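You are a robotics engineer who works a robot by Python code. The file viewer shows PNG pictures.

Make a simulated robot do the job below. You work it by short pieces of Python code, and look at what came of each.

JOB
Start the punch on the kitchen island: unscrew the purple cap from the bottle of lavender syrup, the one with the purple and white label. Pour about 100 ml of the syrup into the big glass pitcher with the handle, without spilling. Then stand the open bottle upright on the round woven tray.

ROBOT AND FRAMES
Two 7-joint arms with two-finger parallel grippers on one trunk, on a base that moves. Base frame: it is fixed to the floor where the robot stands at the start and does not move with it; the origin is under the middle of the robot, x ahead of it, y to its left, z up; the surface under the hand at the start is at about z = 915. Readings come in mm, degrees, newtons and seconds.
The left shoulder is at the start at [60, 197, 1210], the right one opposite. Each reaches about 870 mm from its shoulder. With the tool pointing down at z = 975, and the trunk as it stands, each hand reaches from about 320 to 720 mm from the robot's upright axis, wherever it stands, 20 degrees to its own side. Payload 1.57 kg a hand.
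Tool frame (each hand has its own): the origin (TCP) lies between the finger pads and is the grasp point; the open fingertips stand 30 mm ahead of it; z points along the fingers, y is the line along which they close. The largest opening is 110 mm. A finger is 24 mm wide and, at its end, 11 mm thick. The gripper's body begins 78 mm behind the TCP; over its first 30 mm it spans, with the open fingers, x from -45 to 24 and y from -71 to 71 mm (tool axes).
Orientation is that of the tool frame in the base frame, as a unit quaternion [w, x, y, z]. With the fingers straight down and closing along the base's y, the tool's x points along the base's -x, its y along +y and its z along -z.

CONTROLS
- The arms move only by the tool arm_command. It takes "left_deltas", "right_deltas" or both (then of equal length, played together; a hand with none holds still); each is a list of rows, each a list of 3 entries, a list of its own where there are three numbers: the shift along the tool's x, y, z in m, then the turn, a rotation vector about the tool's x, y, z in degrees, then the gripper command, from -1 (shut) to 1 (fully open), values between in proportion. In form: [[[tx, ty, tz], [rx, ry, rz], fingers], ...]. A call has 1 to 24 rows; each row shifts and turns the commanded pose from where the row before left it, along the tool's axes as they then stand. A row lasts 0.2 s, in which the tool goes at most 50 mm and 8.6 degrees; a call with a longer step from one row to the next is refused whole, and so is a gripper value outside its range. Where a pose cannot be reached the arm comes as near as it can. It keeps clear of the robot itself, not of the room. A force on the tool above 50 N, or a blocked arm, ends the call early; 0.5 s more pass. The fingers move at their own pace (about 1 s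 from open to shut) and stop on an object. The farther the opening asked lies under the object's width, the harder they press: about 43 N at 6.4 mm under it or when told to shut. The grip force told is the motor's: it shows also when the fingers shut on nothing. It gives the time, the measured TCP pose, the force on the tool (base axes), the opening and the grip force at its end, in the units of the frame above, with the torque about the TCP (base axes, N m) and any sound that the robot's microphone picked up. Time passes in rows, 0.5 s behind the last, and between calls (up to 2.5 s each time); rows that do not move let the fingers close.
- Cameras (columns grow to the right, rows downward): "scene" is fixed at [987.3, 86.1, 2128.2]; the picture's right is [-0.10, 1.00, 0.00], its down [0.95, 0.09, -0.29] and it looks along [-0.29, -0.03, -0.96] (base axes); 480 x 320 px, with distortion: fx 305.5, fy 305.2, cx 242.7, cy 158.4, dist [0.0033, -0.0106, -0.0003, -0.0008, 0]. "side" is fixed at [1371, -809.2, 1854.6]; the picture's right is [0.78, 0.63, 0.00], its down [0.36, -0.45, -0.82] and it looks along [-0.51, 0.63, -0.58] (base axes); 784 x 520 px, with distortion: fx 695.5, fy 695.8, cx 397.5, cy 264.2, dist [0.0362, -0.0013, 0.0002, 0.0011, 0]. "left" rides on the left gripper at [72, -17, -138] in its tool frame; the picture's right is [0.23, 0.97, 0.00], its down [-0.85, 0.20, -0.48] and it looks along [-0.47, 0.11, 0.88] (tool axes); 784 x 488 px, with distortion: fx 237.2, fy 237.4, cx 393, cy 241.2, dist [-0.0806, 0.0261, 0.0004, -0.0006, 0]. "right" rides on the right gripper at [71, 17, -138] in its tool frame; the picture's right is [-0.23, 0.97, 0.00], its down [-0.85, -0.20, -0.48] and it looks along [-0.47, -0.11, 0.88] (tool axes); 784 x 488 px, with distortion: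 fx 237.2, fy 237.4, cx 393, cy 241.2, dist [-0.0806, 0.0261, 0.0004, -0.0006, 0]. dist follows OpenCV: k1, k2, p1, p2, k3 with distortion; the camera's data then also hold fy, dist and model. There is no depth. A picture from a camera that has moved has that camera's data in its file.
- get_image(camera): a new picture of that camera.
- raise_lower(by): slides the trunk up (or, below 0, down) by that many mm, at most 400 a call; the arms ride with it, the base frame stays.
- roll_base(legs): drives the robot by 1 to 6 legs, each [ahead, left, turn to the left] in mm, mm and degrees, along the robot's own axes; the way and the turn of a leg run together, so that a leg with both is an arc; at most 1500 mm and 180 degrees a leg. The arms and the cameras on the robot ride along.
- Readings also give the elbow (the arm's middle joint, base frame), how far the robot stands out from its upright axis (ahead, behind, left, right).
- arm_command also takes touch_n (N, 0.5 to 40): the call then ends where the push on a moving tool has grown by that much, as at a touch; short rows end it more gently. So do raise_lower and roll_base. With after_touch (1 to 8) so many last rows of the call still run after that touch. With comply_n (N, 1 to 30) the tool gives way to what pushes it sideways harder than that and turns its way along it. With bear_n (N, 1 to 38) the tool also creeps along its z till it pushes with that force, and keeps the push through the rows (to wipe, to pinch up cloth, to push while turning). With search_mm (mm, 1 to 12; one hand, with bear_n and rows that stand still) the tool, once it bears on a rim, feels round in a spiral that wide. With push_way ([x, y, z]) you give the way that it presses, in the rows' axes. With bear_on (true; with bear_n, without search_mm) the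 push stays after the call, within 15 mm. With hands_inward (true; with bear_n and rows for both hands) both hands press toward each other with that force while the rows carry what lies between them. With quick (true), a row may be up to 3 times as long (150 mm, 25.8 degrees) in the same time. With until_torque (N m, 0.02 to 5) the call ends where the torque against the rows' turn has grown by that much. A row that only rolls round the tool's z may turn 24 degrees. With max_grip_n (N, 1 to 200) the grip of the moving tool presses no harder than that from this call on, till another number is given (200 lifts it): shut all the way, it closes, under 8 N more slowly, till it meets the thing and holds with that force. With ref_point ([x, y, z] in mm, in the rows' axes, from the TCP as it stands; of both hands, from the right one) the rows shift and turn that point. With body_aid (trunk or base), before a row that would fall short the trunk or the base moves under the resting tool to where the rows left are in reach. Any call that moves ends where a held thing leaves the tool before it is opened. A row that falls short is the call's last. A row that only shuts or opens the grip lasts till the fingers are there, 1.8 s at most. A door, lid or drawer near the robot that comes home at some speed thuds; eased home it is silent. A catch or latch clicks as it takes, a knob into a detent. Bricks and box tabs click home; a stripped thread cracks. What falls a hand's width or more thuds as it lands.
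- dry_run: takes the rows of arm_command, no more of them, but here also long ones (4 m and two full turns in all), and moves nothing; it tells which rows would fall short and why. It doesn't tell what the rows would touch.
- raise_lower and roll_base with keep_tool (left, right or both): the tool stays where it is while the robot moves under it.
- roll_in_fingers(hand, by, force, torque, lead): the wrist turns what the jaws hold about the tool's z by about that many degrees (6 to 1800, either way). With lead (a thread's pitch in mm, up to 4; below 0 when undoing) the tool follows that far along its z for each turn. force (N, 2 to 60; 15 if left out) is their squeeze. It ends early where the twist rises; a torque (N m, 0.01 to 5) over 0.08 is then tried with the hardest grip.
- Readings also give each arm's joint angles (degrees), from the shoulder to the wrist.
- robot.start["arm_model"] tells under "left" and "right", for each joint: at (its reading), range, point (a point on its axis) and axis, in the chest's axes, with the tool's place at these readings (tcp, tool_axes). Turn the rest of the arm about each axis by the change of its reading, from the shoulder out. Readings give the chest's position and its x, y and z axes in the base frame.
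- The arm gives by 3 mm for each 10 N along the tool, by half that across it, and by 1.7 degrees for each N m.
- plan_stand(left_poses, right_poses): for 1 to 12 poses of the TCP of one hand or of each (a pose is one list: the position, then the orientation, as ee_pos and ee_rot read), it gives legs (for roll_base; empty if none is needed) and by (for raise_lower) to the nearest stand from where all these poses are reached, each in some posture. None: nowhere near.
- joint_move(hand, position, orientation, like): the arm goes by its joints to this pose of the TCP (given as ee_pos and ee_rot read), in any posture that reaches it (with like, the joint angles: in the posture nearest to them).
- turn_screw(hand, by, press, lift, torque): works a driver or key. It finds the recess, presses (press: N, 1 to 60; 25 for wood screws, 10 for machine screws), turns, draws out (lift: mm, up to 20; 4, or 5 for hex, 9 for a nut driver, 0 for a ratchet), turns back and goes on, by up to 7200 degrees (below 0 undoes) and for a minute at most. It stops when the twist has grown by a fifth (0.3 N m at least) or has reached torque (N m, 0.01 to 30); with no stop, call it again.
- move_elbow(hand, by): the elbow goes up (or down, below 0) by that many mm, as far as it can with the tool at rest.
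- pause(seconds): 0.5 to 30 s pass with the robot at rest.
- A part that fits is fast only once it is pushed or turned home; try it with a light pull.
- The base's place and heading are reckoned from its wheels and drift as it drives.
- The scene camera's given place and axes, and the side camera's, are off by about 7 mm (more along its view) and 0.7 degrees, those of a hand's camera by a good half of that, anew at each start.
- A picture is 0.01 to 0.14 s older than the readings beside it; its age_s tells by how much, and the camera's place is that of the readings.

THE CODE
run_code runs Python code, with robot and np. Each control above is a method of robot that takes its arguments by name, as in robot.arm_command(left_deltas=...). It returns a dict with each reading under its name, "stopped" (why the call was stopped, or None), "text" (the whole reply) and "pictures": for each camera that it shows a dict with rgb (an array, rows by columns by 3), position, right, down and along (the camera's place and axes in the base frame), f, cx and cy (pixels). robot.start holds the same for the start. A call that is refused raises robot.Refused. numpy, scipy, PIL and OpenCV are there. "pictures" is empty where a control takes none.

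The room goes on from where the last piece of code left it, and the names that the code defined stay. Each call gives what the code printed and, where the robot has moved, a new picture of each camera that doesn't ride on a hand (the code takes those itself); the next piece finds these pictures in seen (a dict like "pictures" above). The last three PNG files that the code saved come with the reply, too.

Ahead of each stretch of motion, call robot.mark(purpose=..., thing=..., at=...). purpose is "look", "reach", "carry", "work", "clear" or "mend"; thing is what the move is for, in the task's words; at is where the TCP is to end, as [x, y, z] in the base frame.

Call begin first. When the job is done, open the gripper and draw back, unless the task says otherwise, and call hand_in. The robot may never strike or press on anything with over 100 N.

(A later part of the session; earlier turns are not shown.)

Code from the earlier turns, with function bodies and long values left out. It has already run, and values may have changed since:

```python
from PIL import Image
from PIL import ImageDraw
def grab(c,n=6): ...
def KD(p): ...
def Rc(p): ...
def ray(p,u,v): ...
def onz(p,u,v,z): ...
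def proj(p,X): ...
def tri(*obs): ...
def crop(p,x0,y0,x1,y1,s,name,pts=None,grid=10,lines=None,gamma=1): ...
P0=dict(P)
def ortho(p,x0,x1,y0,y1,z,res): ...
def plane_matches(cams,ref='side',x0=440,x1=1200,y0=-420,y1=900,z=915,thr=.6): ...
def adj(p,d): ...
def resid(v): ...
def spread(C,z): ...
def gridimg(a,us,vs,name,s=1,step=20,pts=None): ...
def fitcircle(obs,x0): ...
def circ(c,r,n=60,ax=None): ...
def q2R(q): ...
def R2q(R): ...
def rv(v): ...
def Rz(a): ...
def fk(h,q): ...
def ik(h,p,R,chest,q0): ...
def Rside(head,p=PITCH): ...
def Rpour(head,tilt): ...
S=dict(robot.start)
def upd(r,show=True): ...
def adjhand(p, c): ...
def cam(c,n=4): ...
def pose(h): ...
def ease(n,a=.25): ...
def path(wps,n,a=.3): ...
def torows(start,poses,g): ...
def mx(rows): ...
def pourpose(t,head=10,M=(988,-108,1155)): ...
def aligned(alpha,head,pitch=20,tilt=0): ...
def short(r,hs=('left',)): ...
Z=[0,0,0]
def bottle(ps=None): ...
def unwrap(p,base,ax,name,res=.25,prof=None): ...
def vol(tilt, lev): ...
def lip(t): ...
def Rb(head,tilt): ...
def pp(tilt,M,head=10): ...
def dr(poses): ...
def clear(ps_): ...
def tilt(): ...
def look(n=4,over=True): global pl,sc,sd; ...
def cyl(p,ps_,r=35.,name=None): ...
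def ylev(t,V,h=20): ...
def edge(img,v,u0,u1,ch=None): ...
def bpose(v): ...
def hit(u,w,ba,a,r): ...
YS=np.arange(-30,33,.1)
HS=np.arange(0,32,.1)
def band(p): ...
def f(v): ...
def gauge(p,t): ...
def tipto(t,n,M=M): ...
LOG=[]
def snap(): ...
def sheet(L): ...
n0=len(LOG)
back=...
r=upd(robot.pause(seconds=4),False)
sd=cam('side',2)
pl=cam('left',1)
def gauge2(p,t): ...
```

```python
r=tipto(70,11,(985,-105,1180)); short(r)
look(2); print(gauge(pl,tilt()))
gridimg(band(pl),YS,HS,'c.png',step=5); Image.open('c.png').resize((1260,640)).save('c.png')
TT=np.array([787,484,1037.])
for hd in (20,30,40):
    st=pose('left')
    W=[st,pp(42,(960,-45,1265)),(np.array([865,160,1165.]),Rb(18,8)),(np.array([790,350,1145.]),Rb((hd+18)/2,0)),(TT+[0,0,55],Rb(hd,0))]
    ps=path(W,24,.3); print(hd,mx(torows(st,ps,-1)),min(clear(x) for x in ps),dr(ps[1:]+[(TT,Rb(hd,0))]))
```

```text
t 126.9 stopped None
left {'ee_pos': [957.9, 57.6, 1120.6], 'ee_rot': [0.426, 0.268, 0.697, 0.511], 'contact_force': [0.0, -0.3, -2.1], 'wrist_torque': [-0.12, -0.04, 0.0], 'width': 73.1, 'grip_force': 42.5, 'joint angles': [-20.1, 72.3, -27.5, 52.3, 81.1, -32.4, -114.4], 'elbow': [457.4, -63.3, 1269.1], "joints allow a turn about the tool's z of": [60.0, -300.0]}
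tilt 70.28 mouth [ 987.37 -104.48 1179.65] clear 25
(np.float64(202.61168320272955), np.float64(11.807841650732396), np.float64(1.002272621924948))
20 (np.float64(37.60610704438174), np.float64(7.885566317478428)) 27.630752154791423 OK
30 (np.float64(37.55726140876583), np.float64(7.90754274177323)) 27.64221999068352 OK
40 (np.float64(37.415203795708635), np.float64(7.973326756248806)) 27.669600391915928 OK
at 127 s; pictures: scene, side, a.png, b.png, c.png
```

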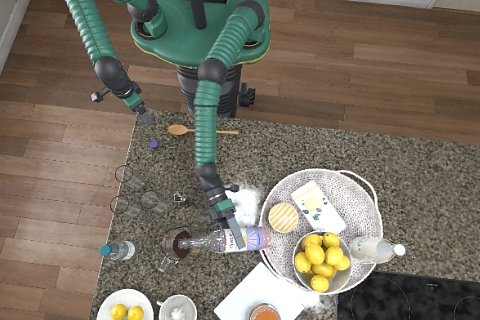

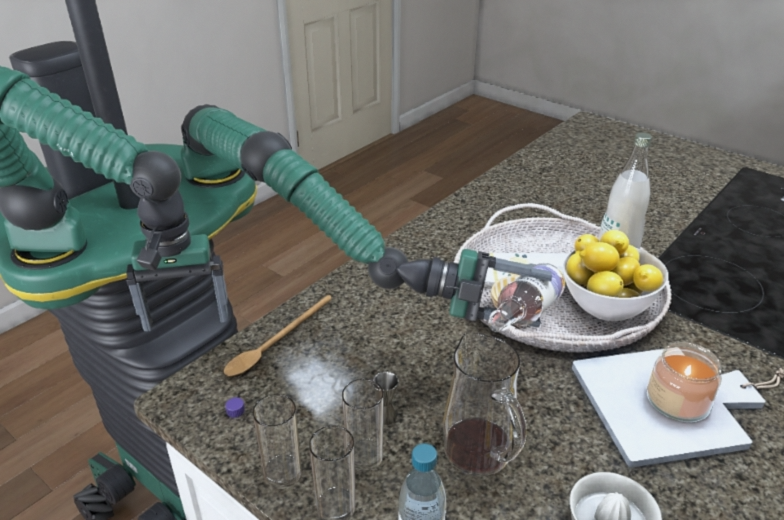

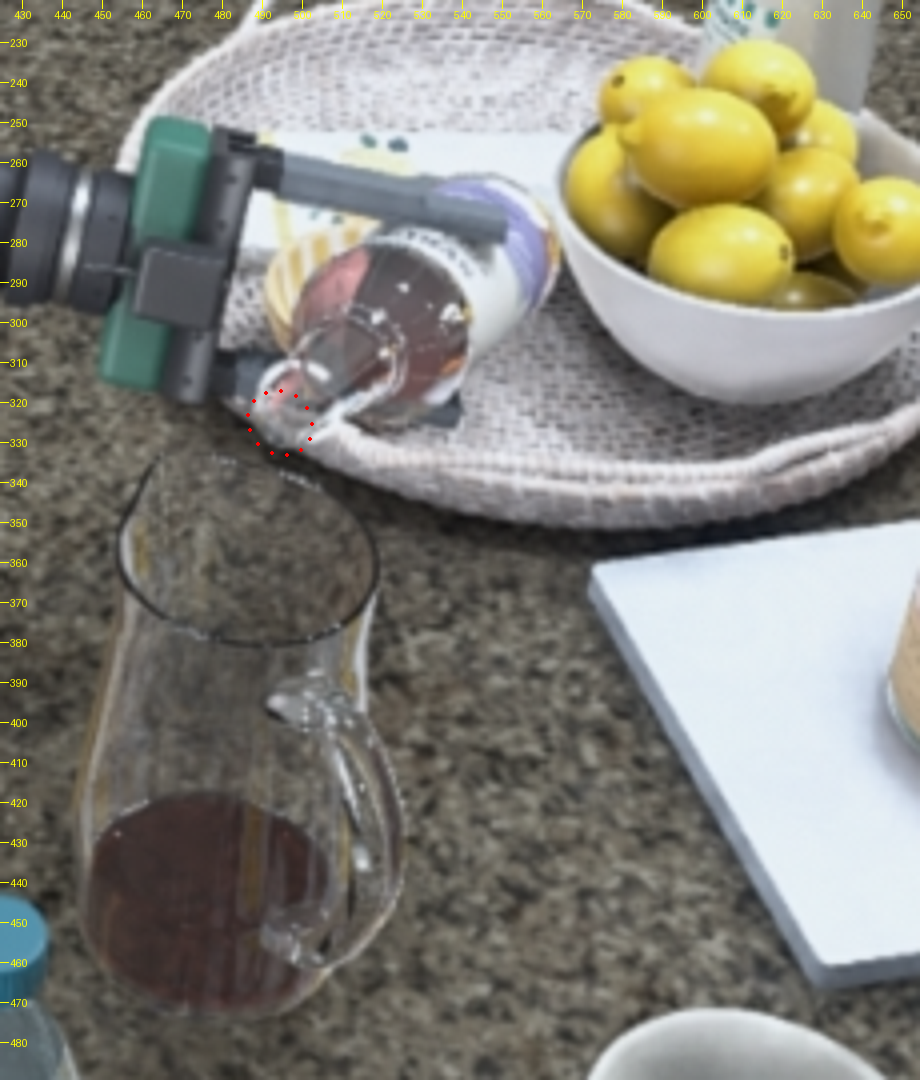

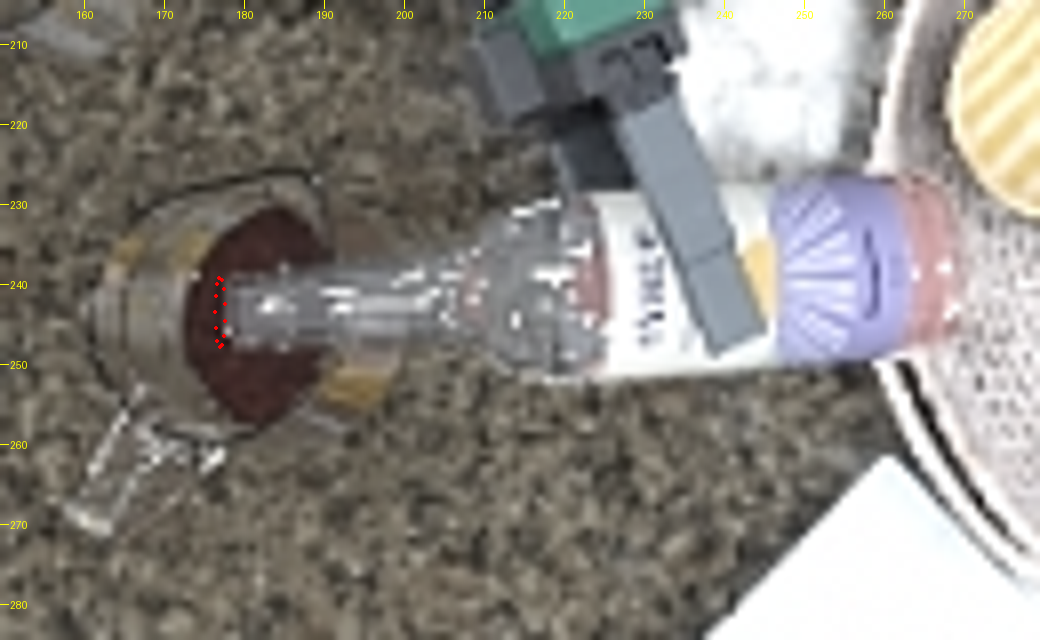

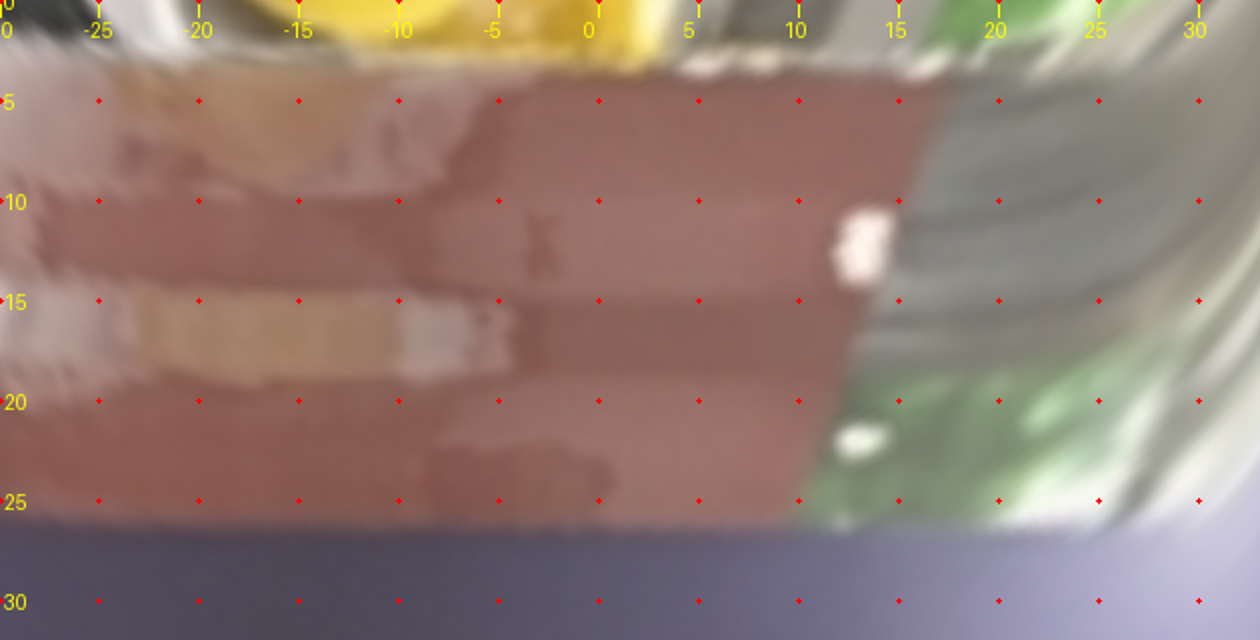

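```python
hd=22; st=pose('left'); Rt=Rb(hd,0)
W=[st,pp(42,(960,-45,1265)),(np.array([860,160,1160.]),Rb(14,8)),(np.array([788,350,1140.]),Rb(19,0)),(TT+[0,0,42],Rt)]
ps=path(W,24,.3); rows=torows(st,ps,-1); print(mx(rows)); print([bottle(x)[0].round().tolist() for x in ps[8:]])
assert dr(ps)=='OK'
robot.mark(purpose='carry',thing='open bottle, to the round woven tray',at=TT.tolist())
r=upd(robot.arm_command(left_deltas=rows),False); short(r); print(bottle(),tilt())
sd=cam('side'); sc=cam('scene'); pl=cam('left')
ba,ax=bottle(); foot=circ([ba[0]+2,ba[1]+1,922],37,40)
crop(sd,400,60,680,330,4,'a.png',pts=proj(sd,foot),grid=20)
crop(sc,280,140,420,270,7,'b.png',pts=proj(sc,foot))
crop(pl,200,0,650,250,3,'c.png',pts=proj(pl,foot),grid=20)
```

```text
(np.float64(37.62963992901928), np.float64(7.87662373137708))
[[889.0, 150.0, 1046.0], [873.0, 159.0, 1048.0], [859.0, 172.0, 1048.0], [846.0, 190.0, 1047.0], [831.0, 214.0, 1045.0], [816.0, 244.0, 1042.0], [803.0, 277.0, 1038.0], [793.0, 312.0, 1033.0], [788.0, 345.0, 1028.0], [788.0, 376.0, 1020.0], [787.0, 406.0, 1009.0], [787.0, 432.0, 996.0], [787.0, 454.0, 984.0], [787.0, 470.0, 974.0], [787.0, 481.0, 968.0], [787.0, 484.0, 966.0]]
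t 133.2 stopped None
left {'ee_pos': [787.9, 484.4, 1074.5], 'ee_rot': [0.565, -0.158, 0.803, 0.108], 'contact_force': [0.4, 0.2, -2.9], 'wrist_torque': [0.0, -0.01, 0.0], 'width': 73.1, 'grip_force': 42.1, 'joint angles': [59.6, 65.2, 31.9, 68.2, -40.1, -14.4, 4.5], 'elbow': [330.7, 273.2, 1312.1], "joints allow a turn about the tool's z of": [300.0, -350.0]}
(array([788.25, 484.25, 961.5 ]), array([-0.,  0.,  1.])) 0.1931318935303885
at 133 s; pictures: scene, side, a.png, b.png, c.png
```

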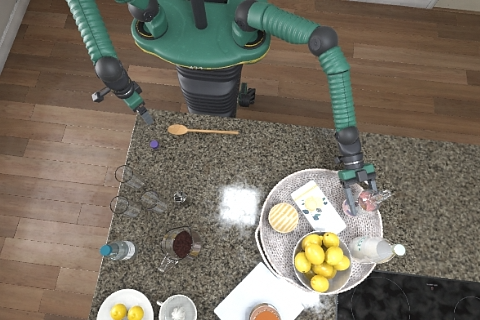

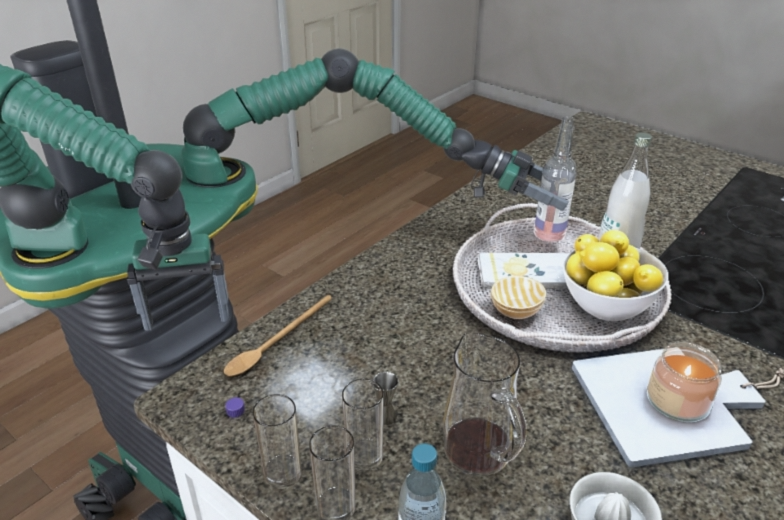

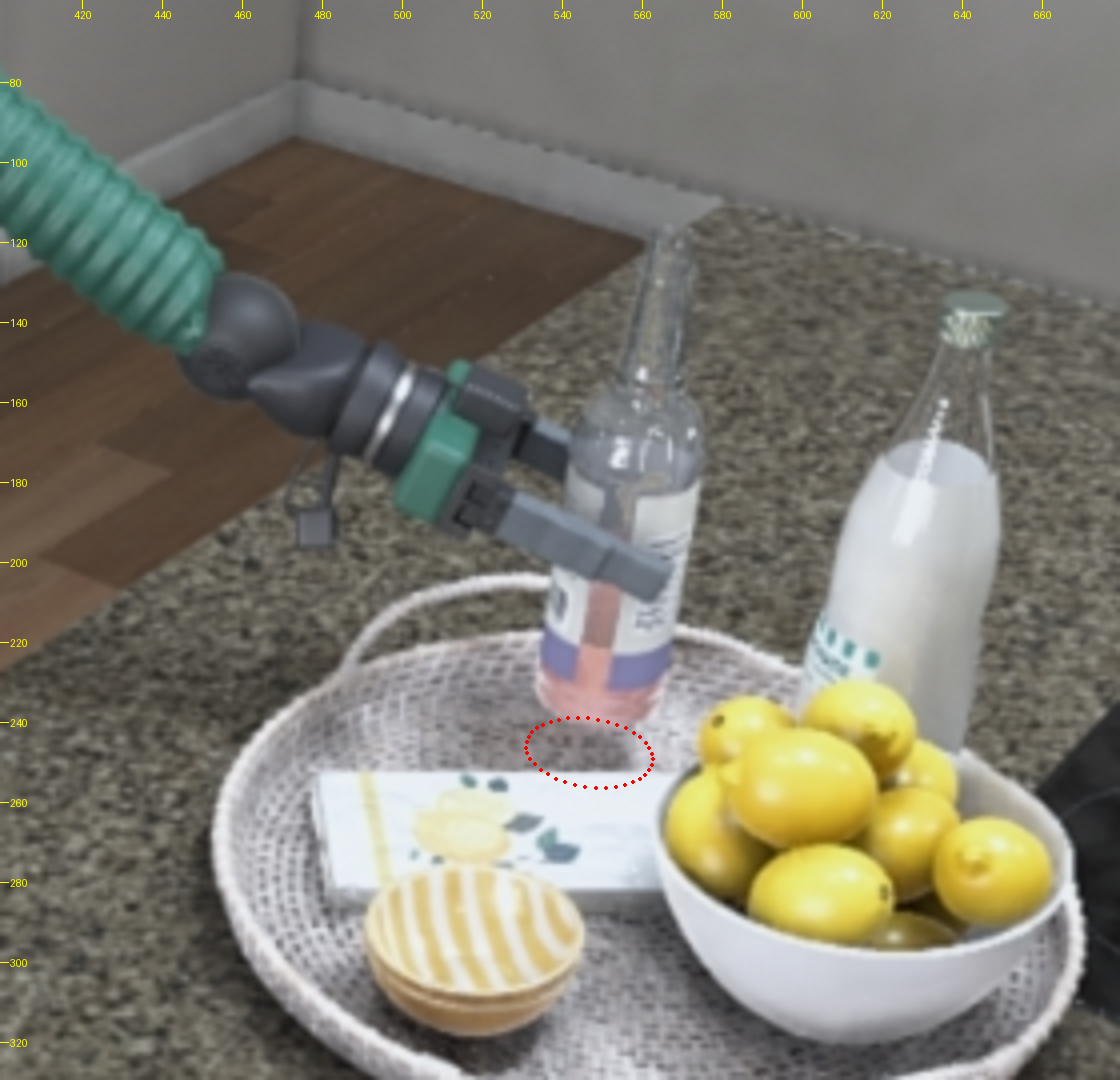

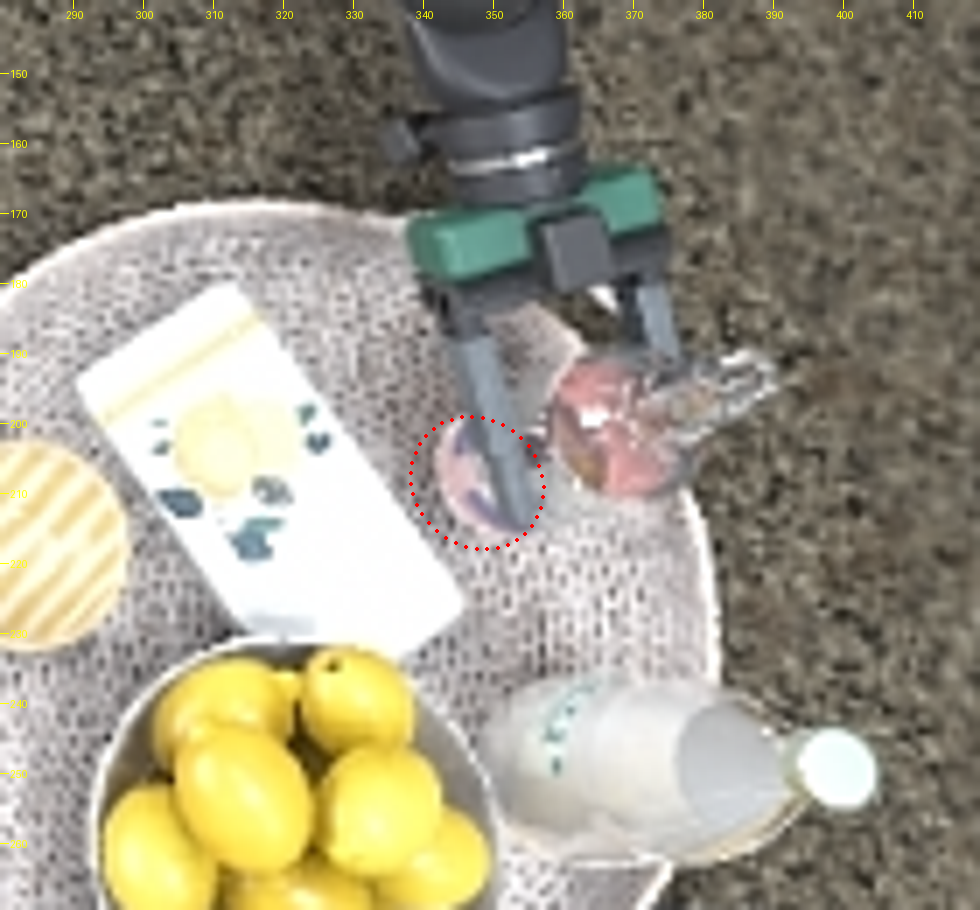

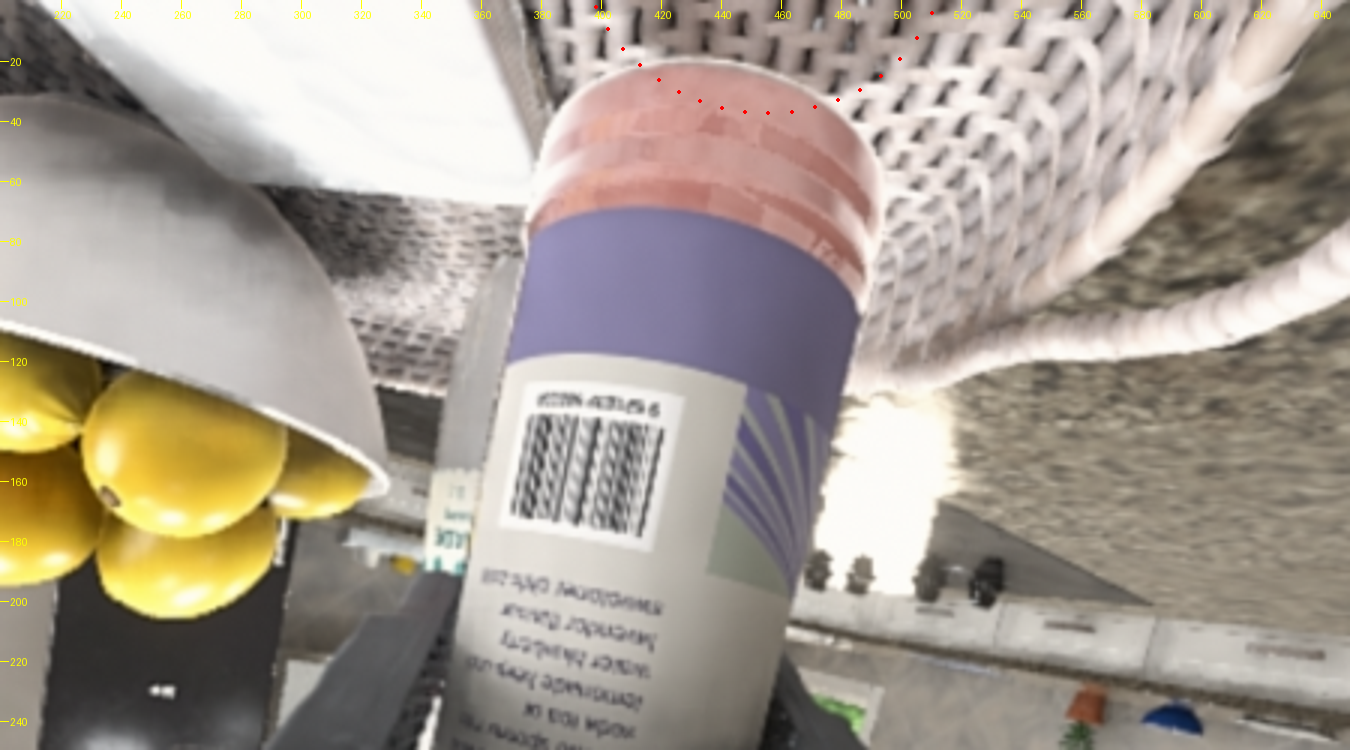

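```python
st=pose('left'); dz=[3,5,5,5,5,4,3]+[2]*10
rows=[[(st[1].T@[0,0,-d/1000]).tolist(),Z,-1] for d in dz]
r=upd(robot.arm_command(left_deltas=rows,touch_n=3.5),False); short(r); print(bottle(),tilt())
sd=cam('side'); pl=cam('left')
crop(sd,440,90,660,300,5,'a.png',grid=20)
crop(pl,200,0,650,250,3,'c.png',grid=20)
```

```text
t 136.4 stopped stopped in row 13 (left hand): the force on the tool changed by as much as was asked; the commanded pose now lies on the row's line, as far along as the tool got
left {'ee_pos': [787.1, 483.9, 1038.4], 'ee_rot': [0.566, -0.155, 0.802, 0.109], 'contact_force': [-0.9, 0.0, -0.2], 'wrist_torque': [0.0, 0.01, 0.01], 'width': 73.1, 'grip_force': 41.9, 'joint angles': [58.3, 69.6, 29.9, 66.2, -39.7, -17.5, 3.2], 'elbow': [336.5, 273.8, 1286.0], "joints allow a turn about the tool's z of": [290.0, -360.0]}
stopped in row 13 (left hand) the force on the tool changed by as much as was asked; the commanded pose now lies on the row's line, as far along as the tool got
(array([787.65, 484.37, 925.4 ]), array([-0., -0.,  1.])) 0.36604856959357734
at 136 s; pictures: scene, side, a.png, c.png
```

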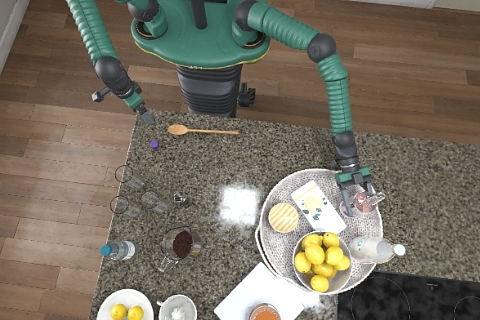

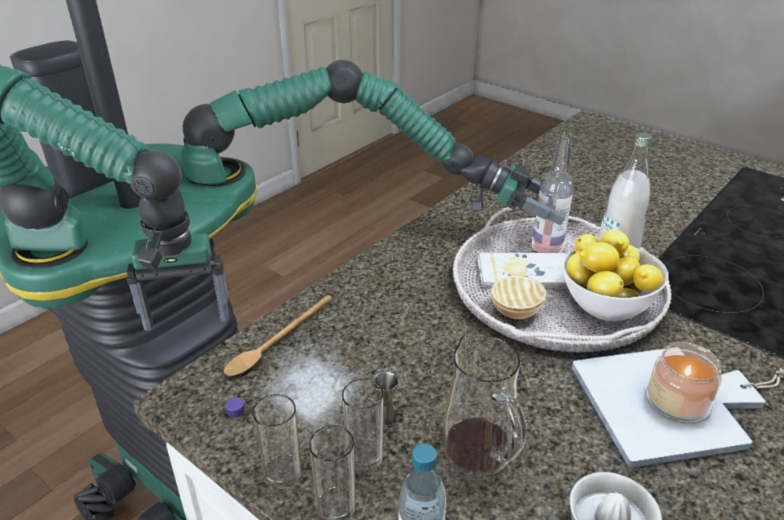

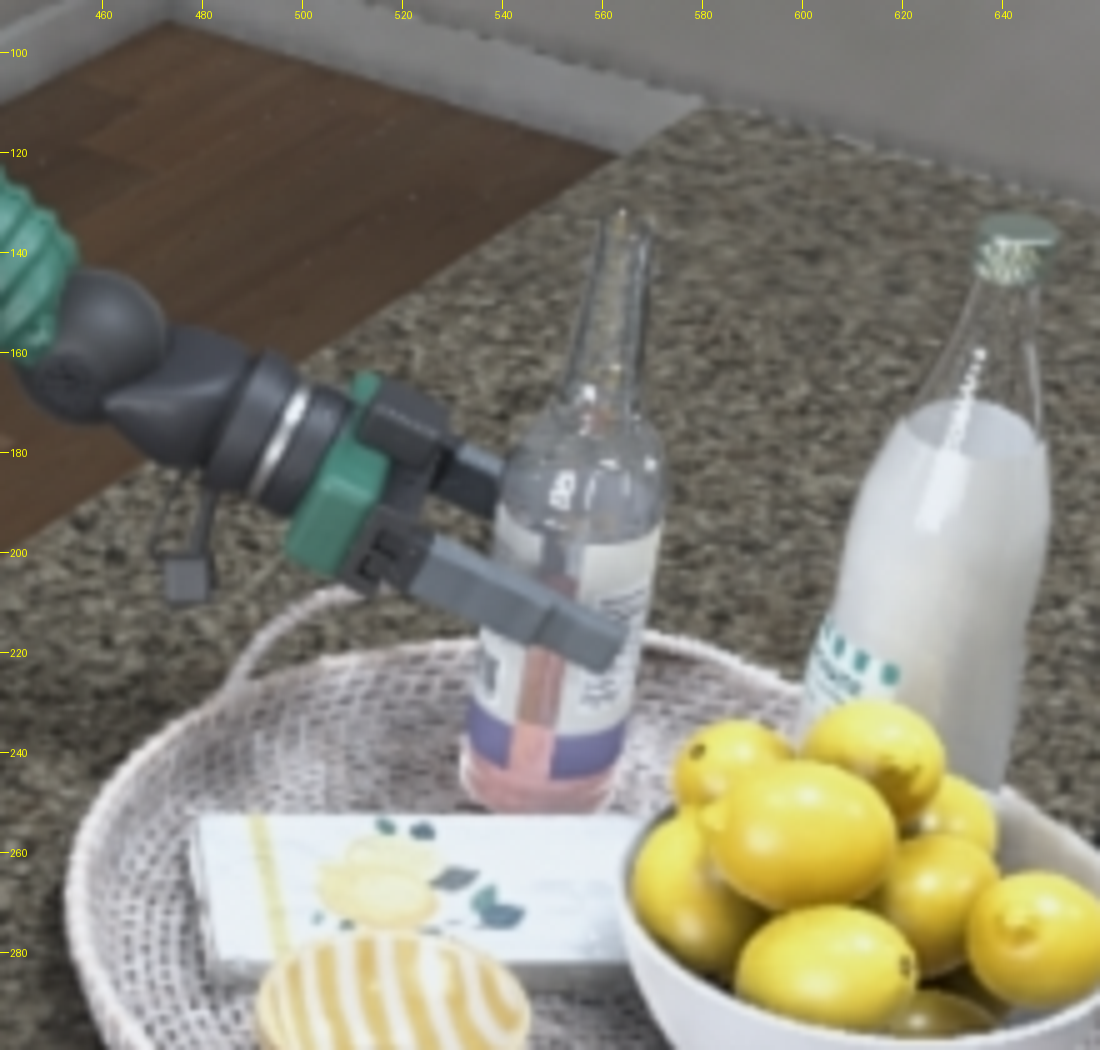

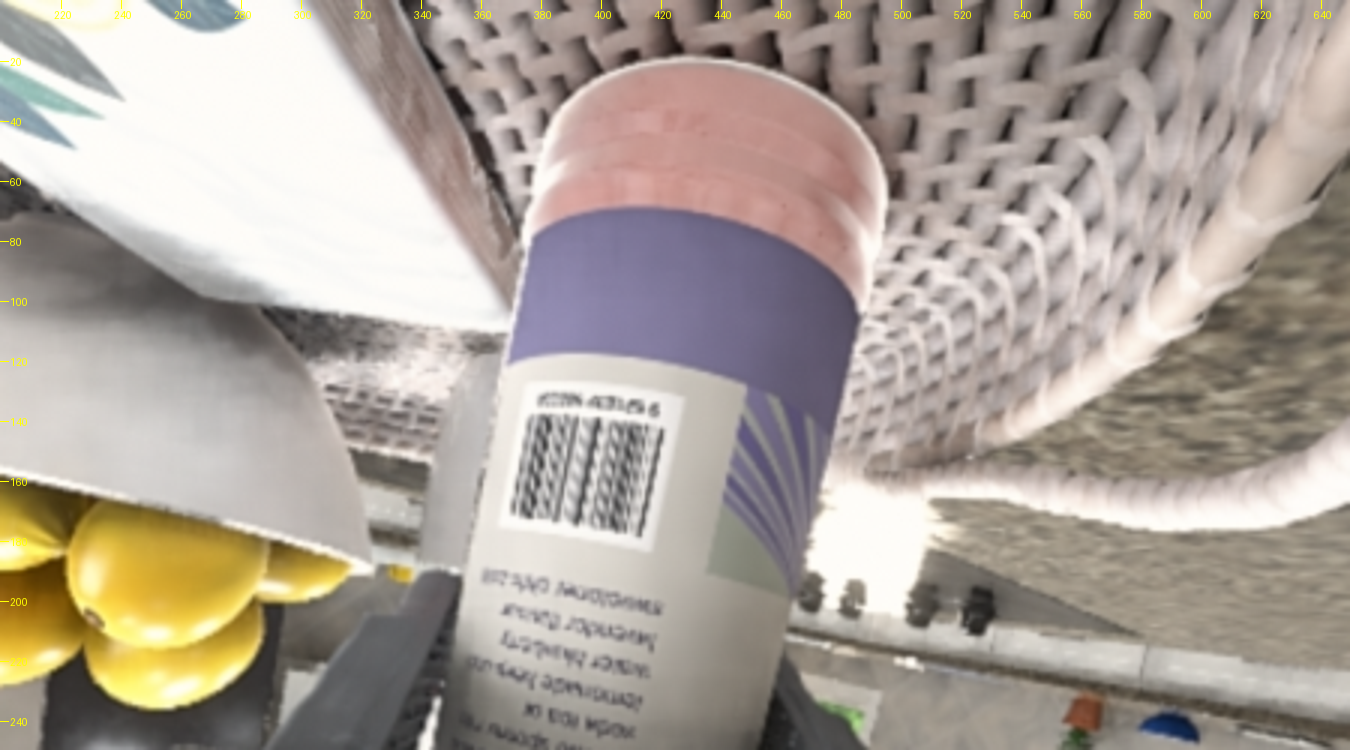

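```python
st=pose('left'); T=st[0]-160*st[1][:,2]+[0,0,15]
robot.mark(purpose='clear',thing='open bottle on the round woven tray',at=T.tolist())
rows=[[Z,Z,1]]+torows(st,path([st,(T,st[1])],9,.45),1)
d=robot.dry_run(left_deltas=rows)['text']; print(d); assert d.startswith('every')
r=upd(robot.arm_command(left_deltas=rows),False); short(r)
sd=cam('side',6); sc=cam('scene',6); pl=cam('left')
crop(pl,200,0,650,300,3,'c.png',grid=20)
Image.fromarray(np.hstack([P0['side']['rgb'][110:520,330:690],sd['rgb'][110:520,330:690]])).resize((1800,1025),Image.BICUBIC).save('a.png')
Image.fromarray(np.vstack([P0['scene']['rgb'][110:320,90:420],sc['rgb'][110:320,90:420]])).resize((990,1260),Image.BICUBIC).save('b.png')
```

```text
every row is in reach
t 139.9 stopped None
left {'ee_pos': [648.2, 427.2, 1108.0], 'ee_rot': [0.565, -0.156, 0.803, 0.105], 'contact_force': [-0.6, 0.0, -0.4], 'wrist_torque': [0.0, 0.0, 0.01], 'width': 110.2, 'grip_force': 0.0, 'joint angles': [72.9, 41.3, 28.9, 109.7, -35.9, -33.1, 3.1], 'elbow': [249.2, 238.4, 1421.0], "joints allow a turn about the tool's z of": [290.0, -340.0]}
at 140 s; pictures: scene, side, c.png, a.png, b.png
```

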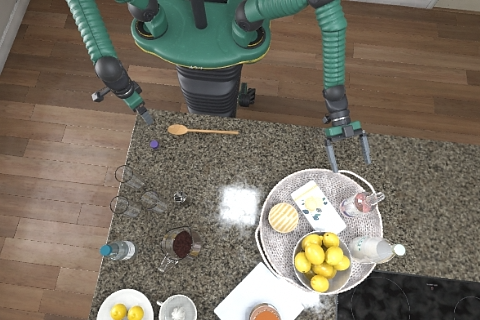

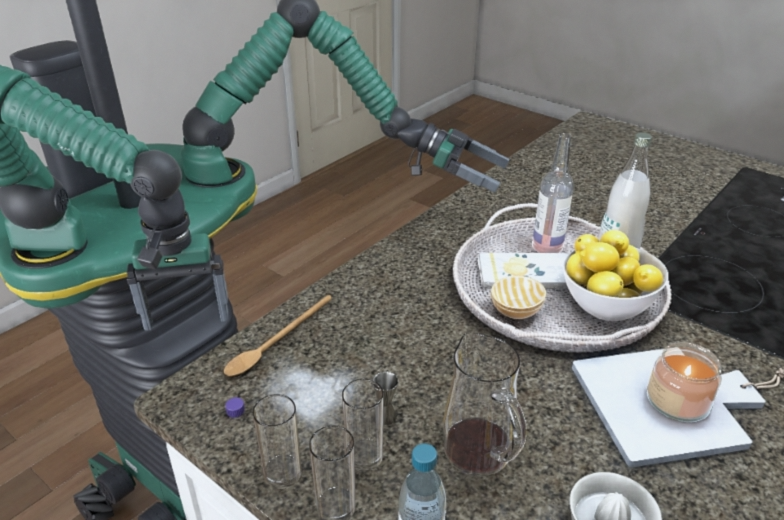

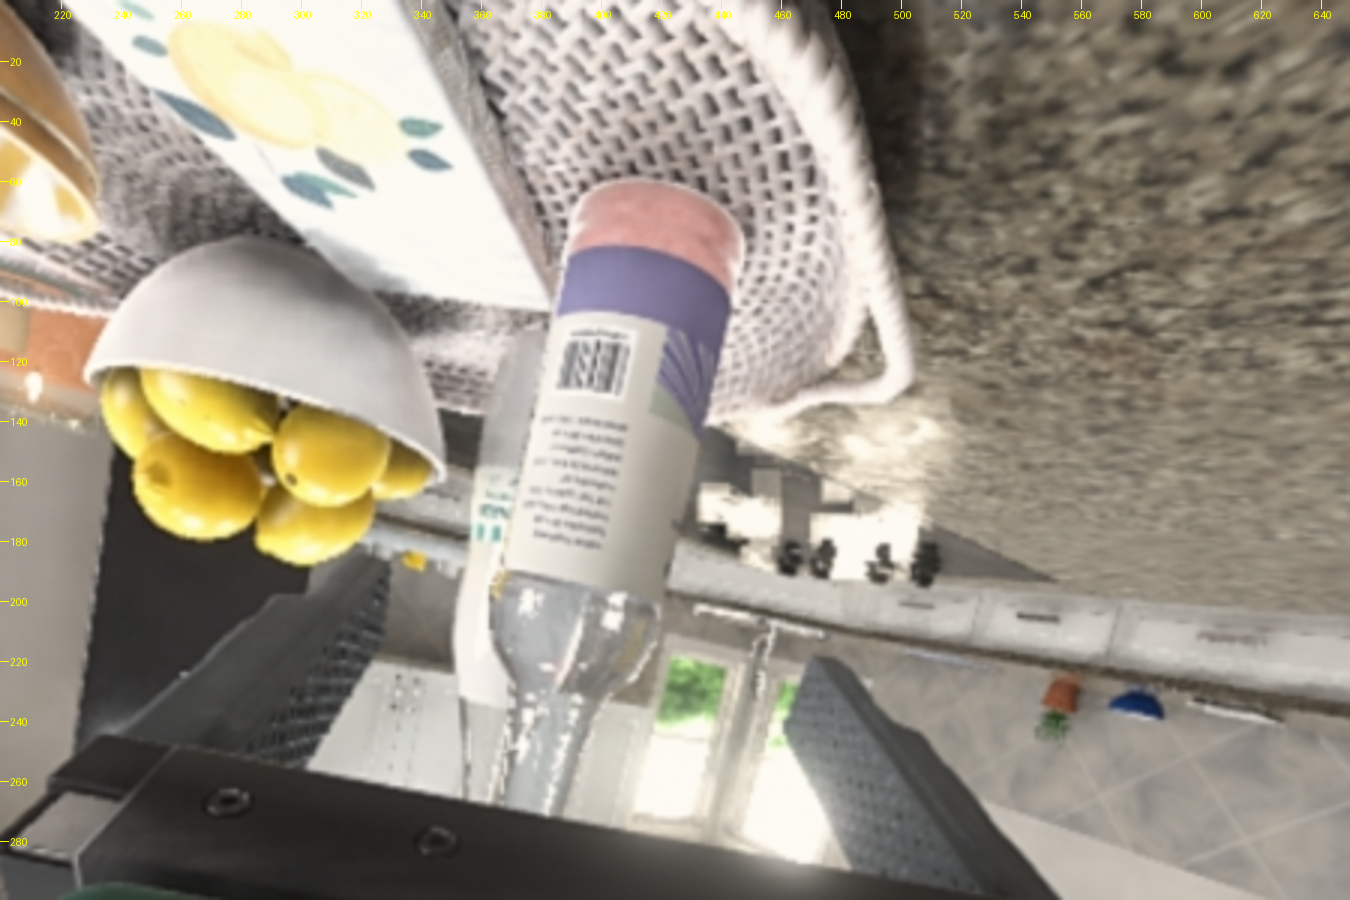

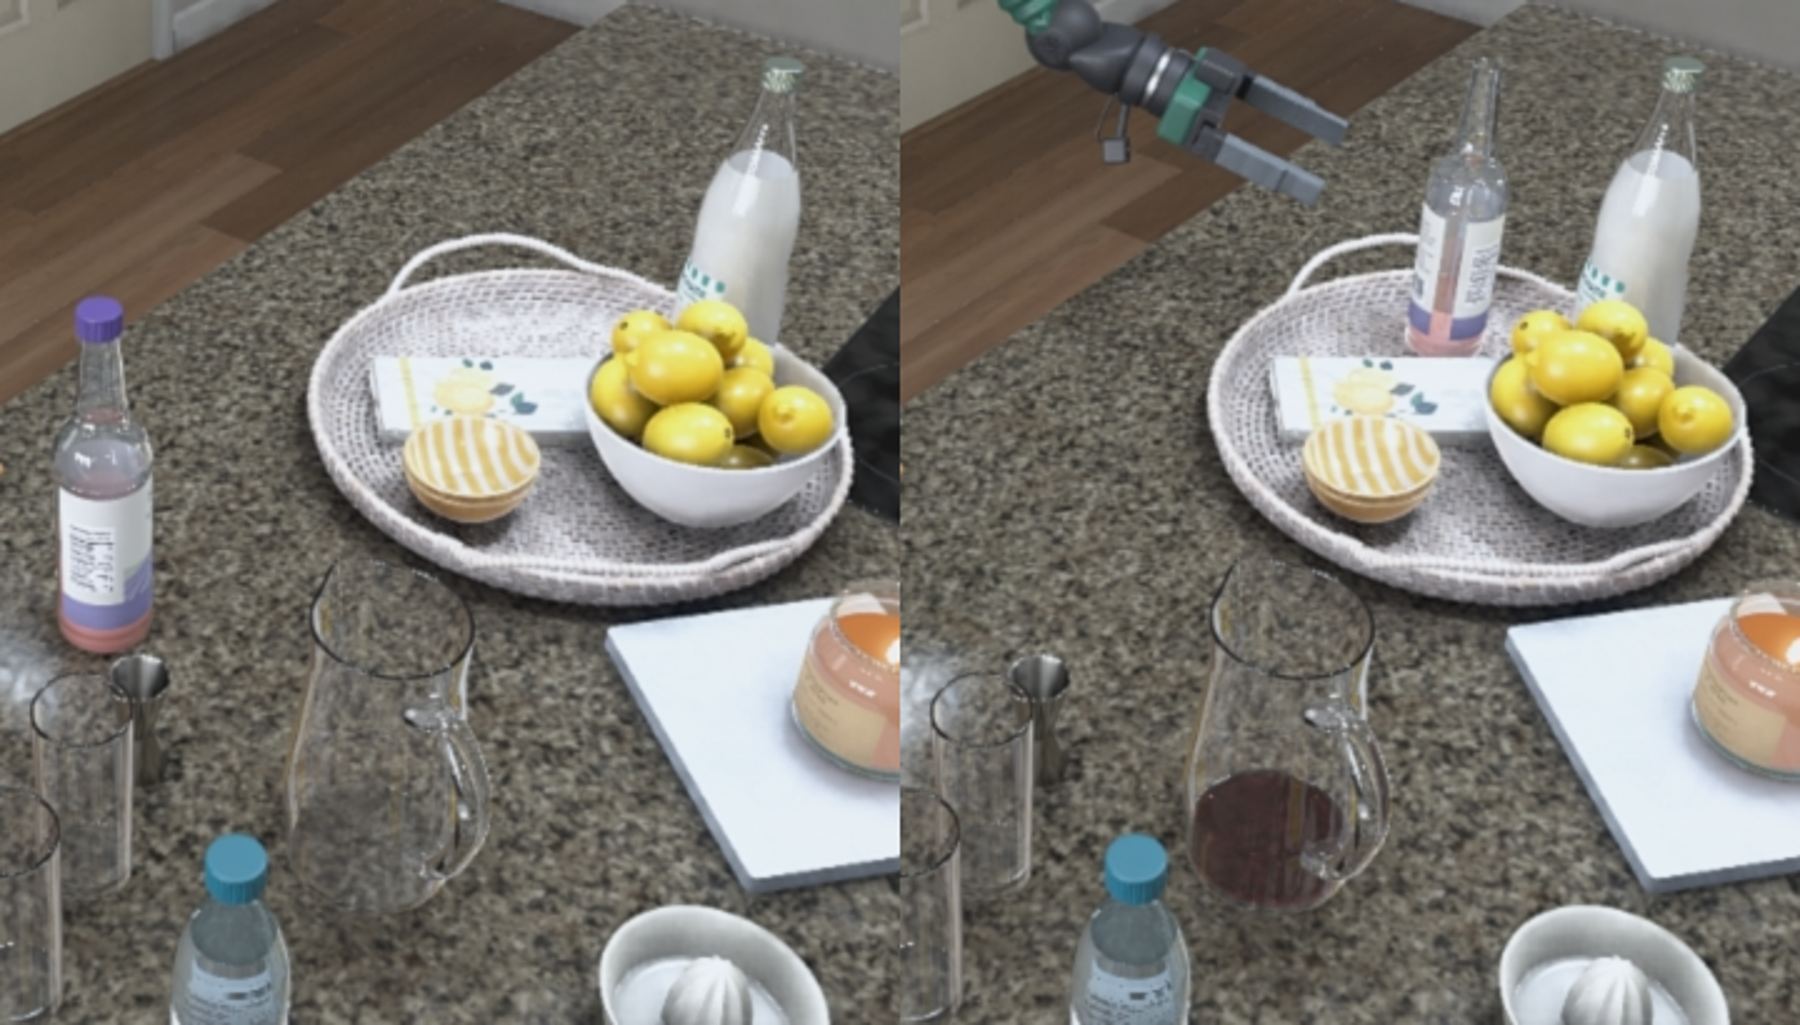

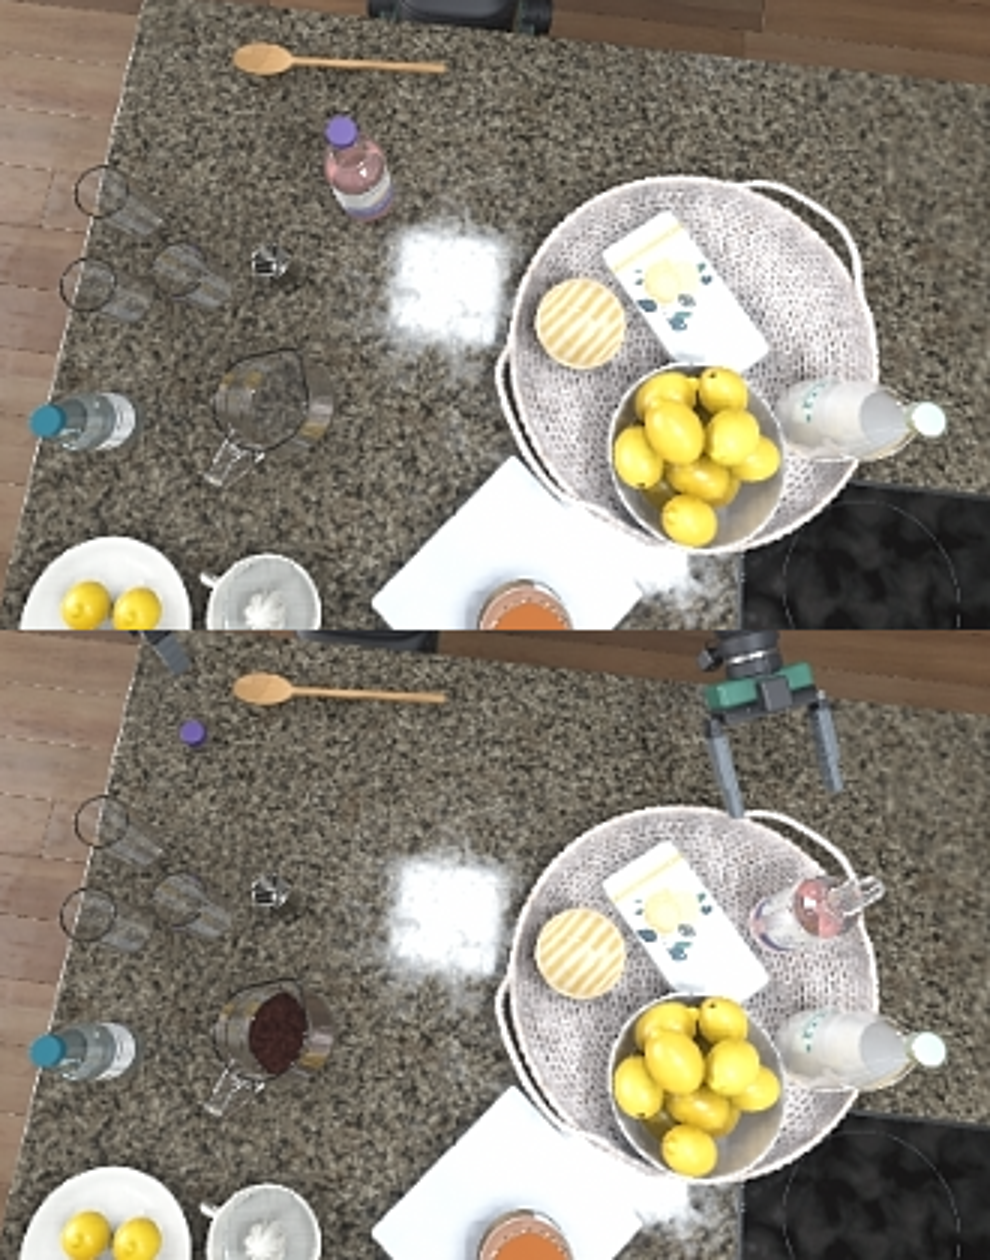

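Request:
hand_in()

```text
Handed in.
```

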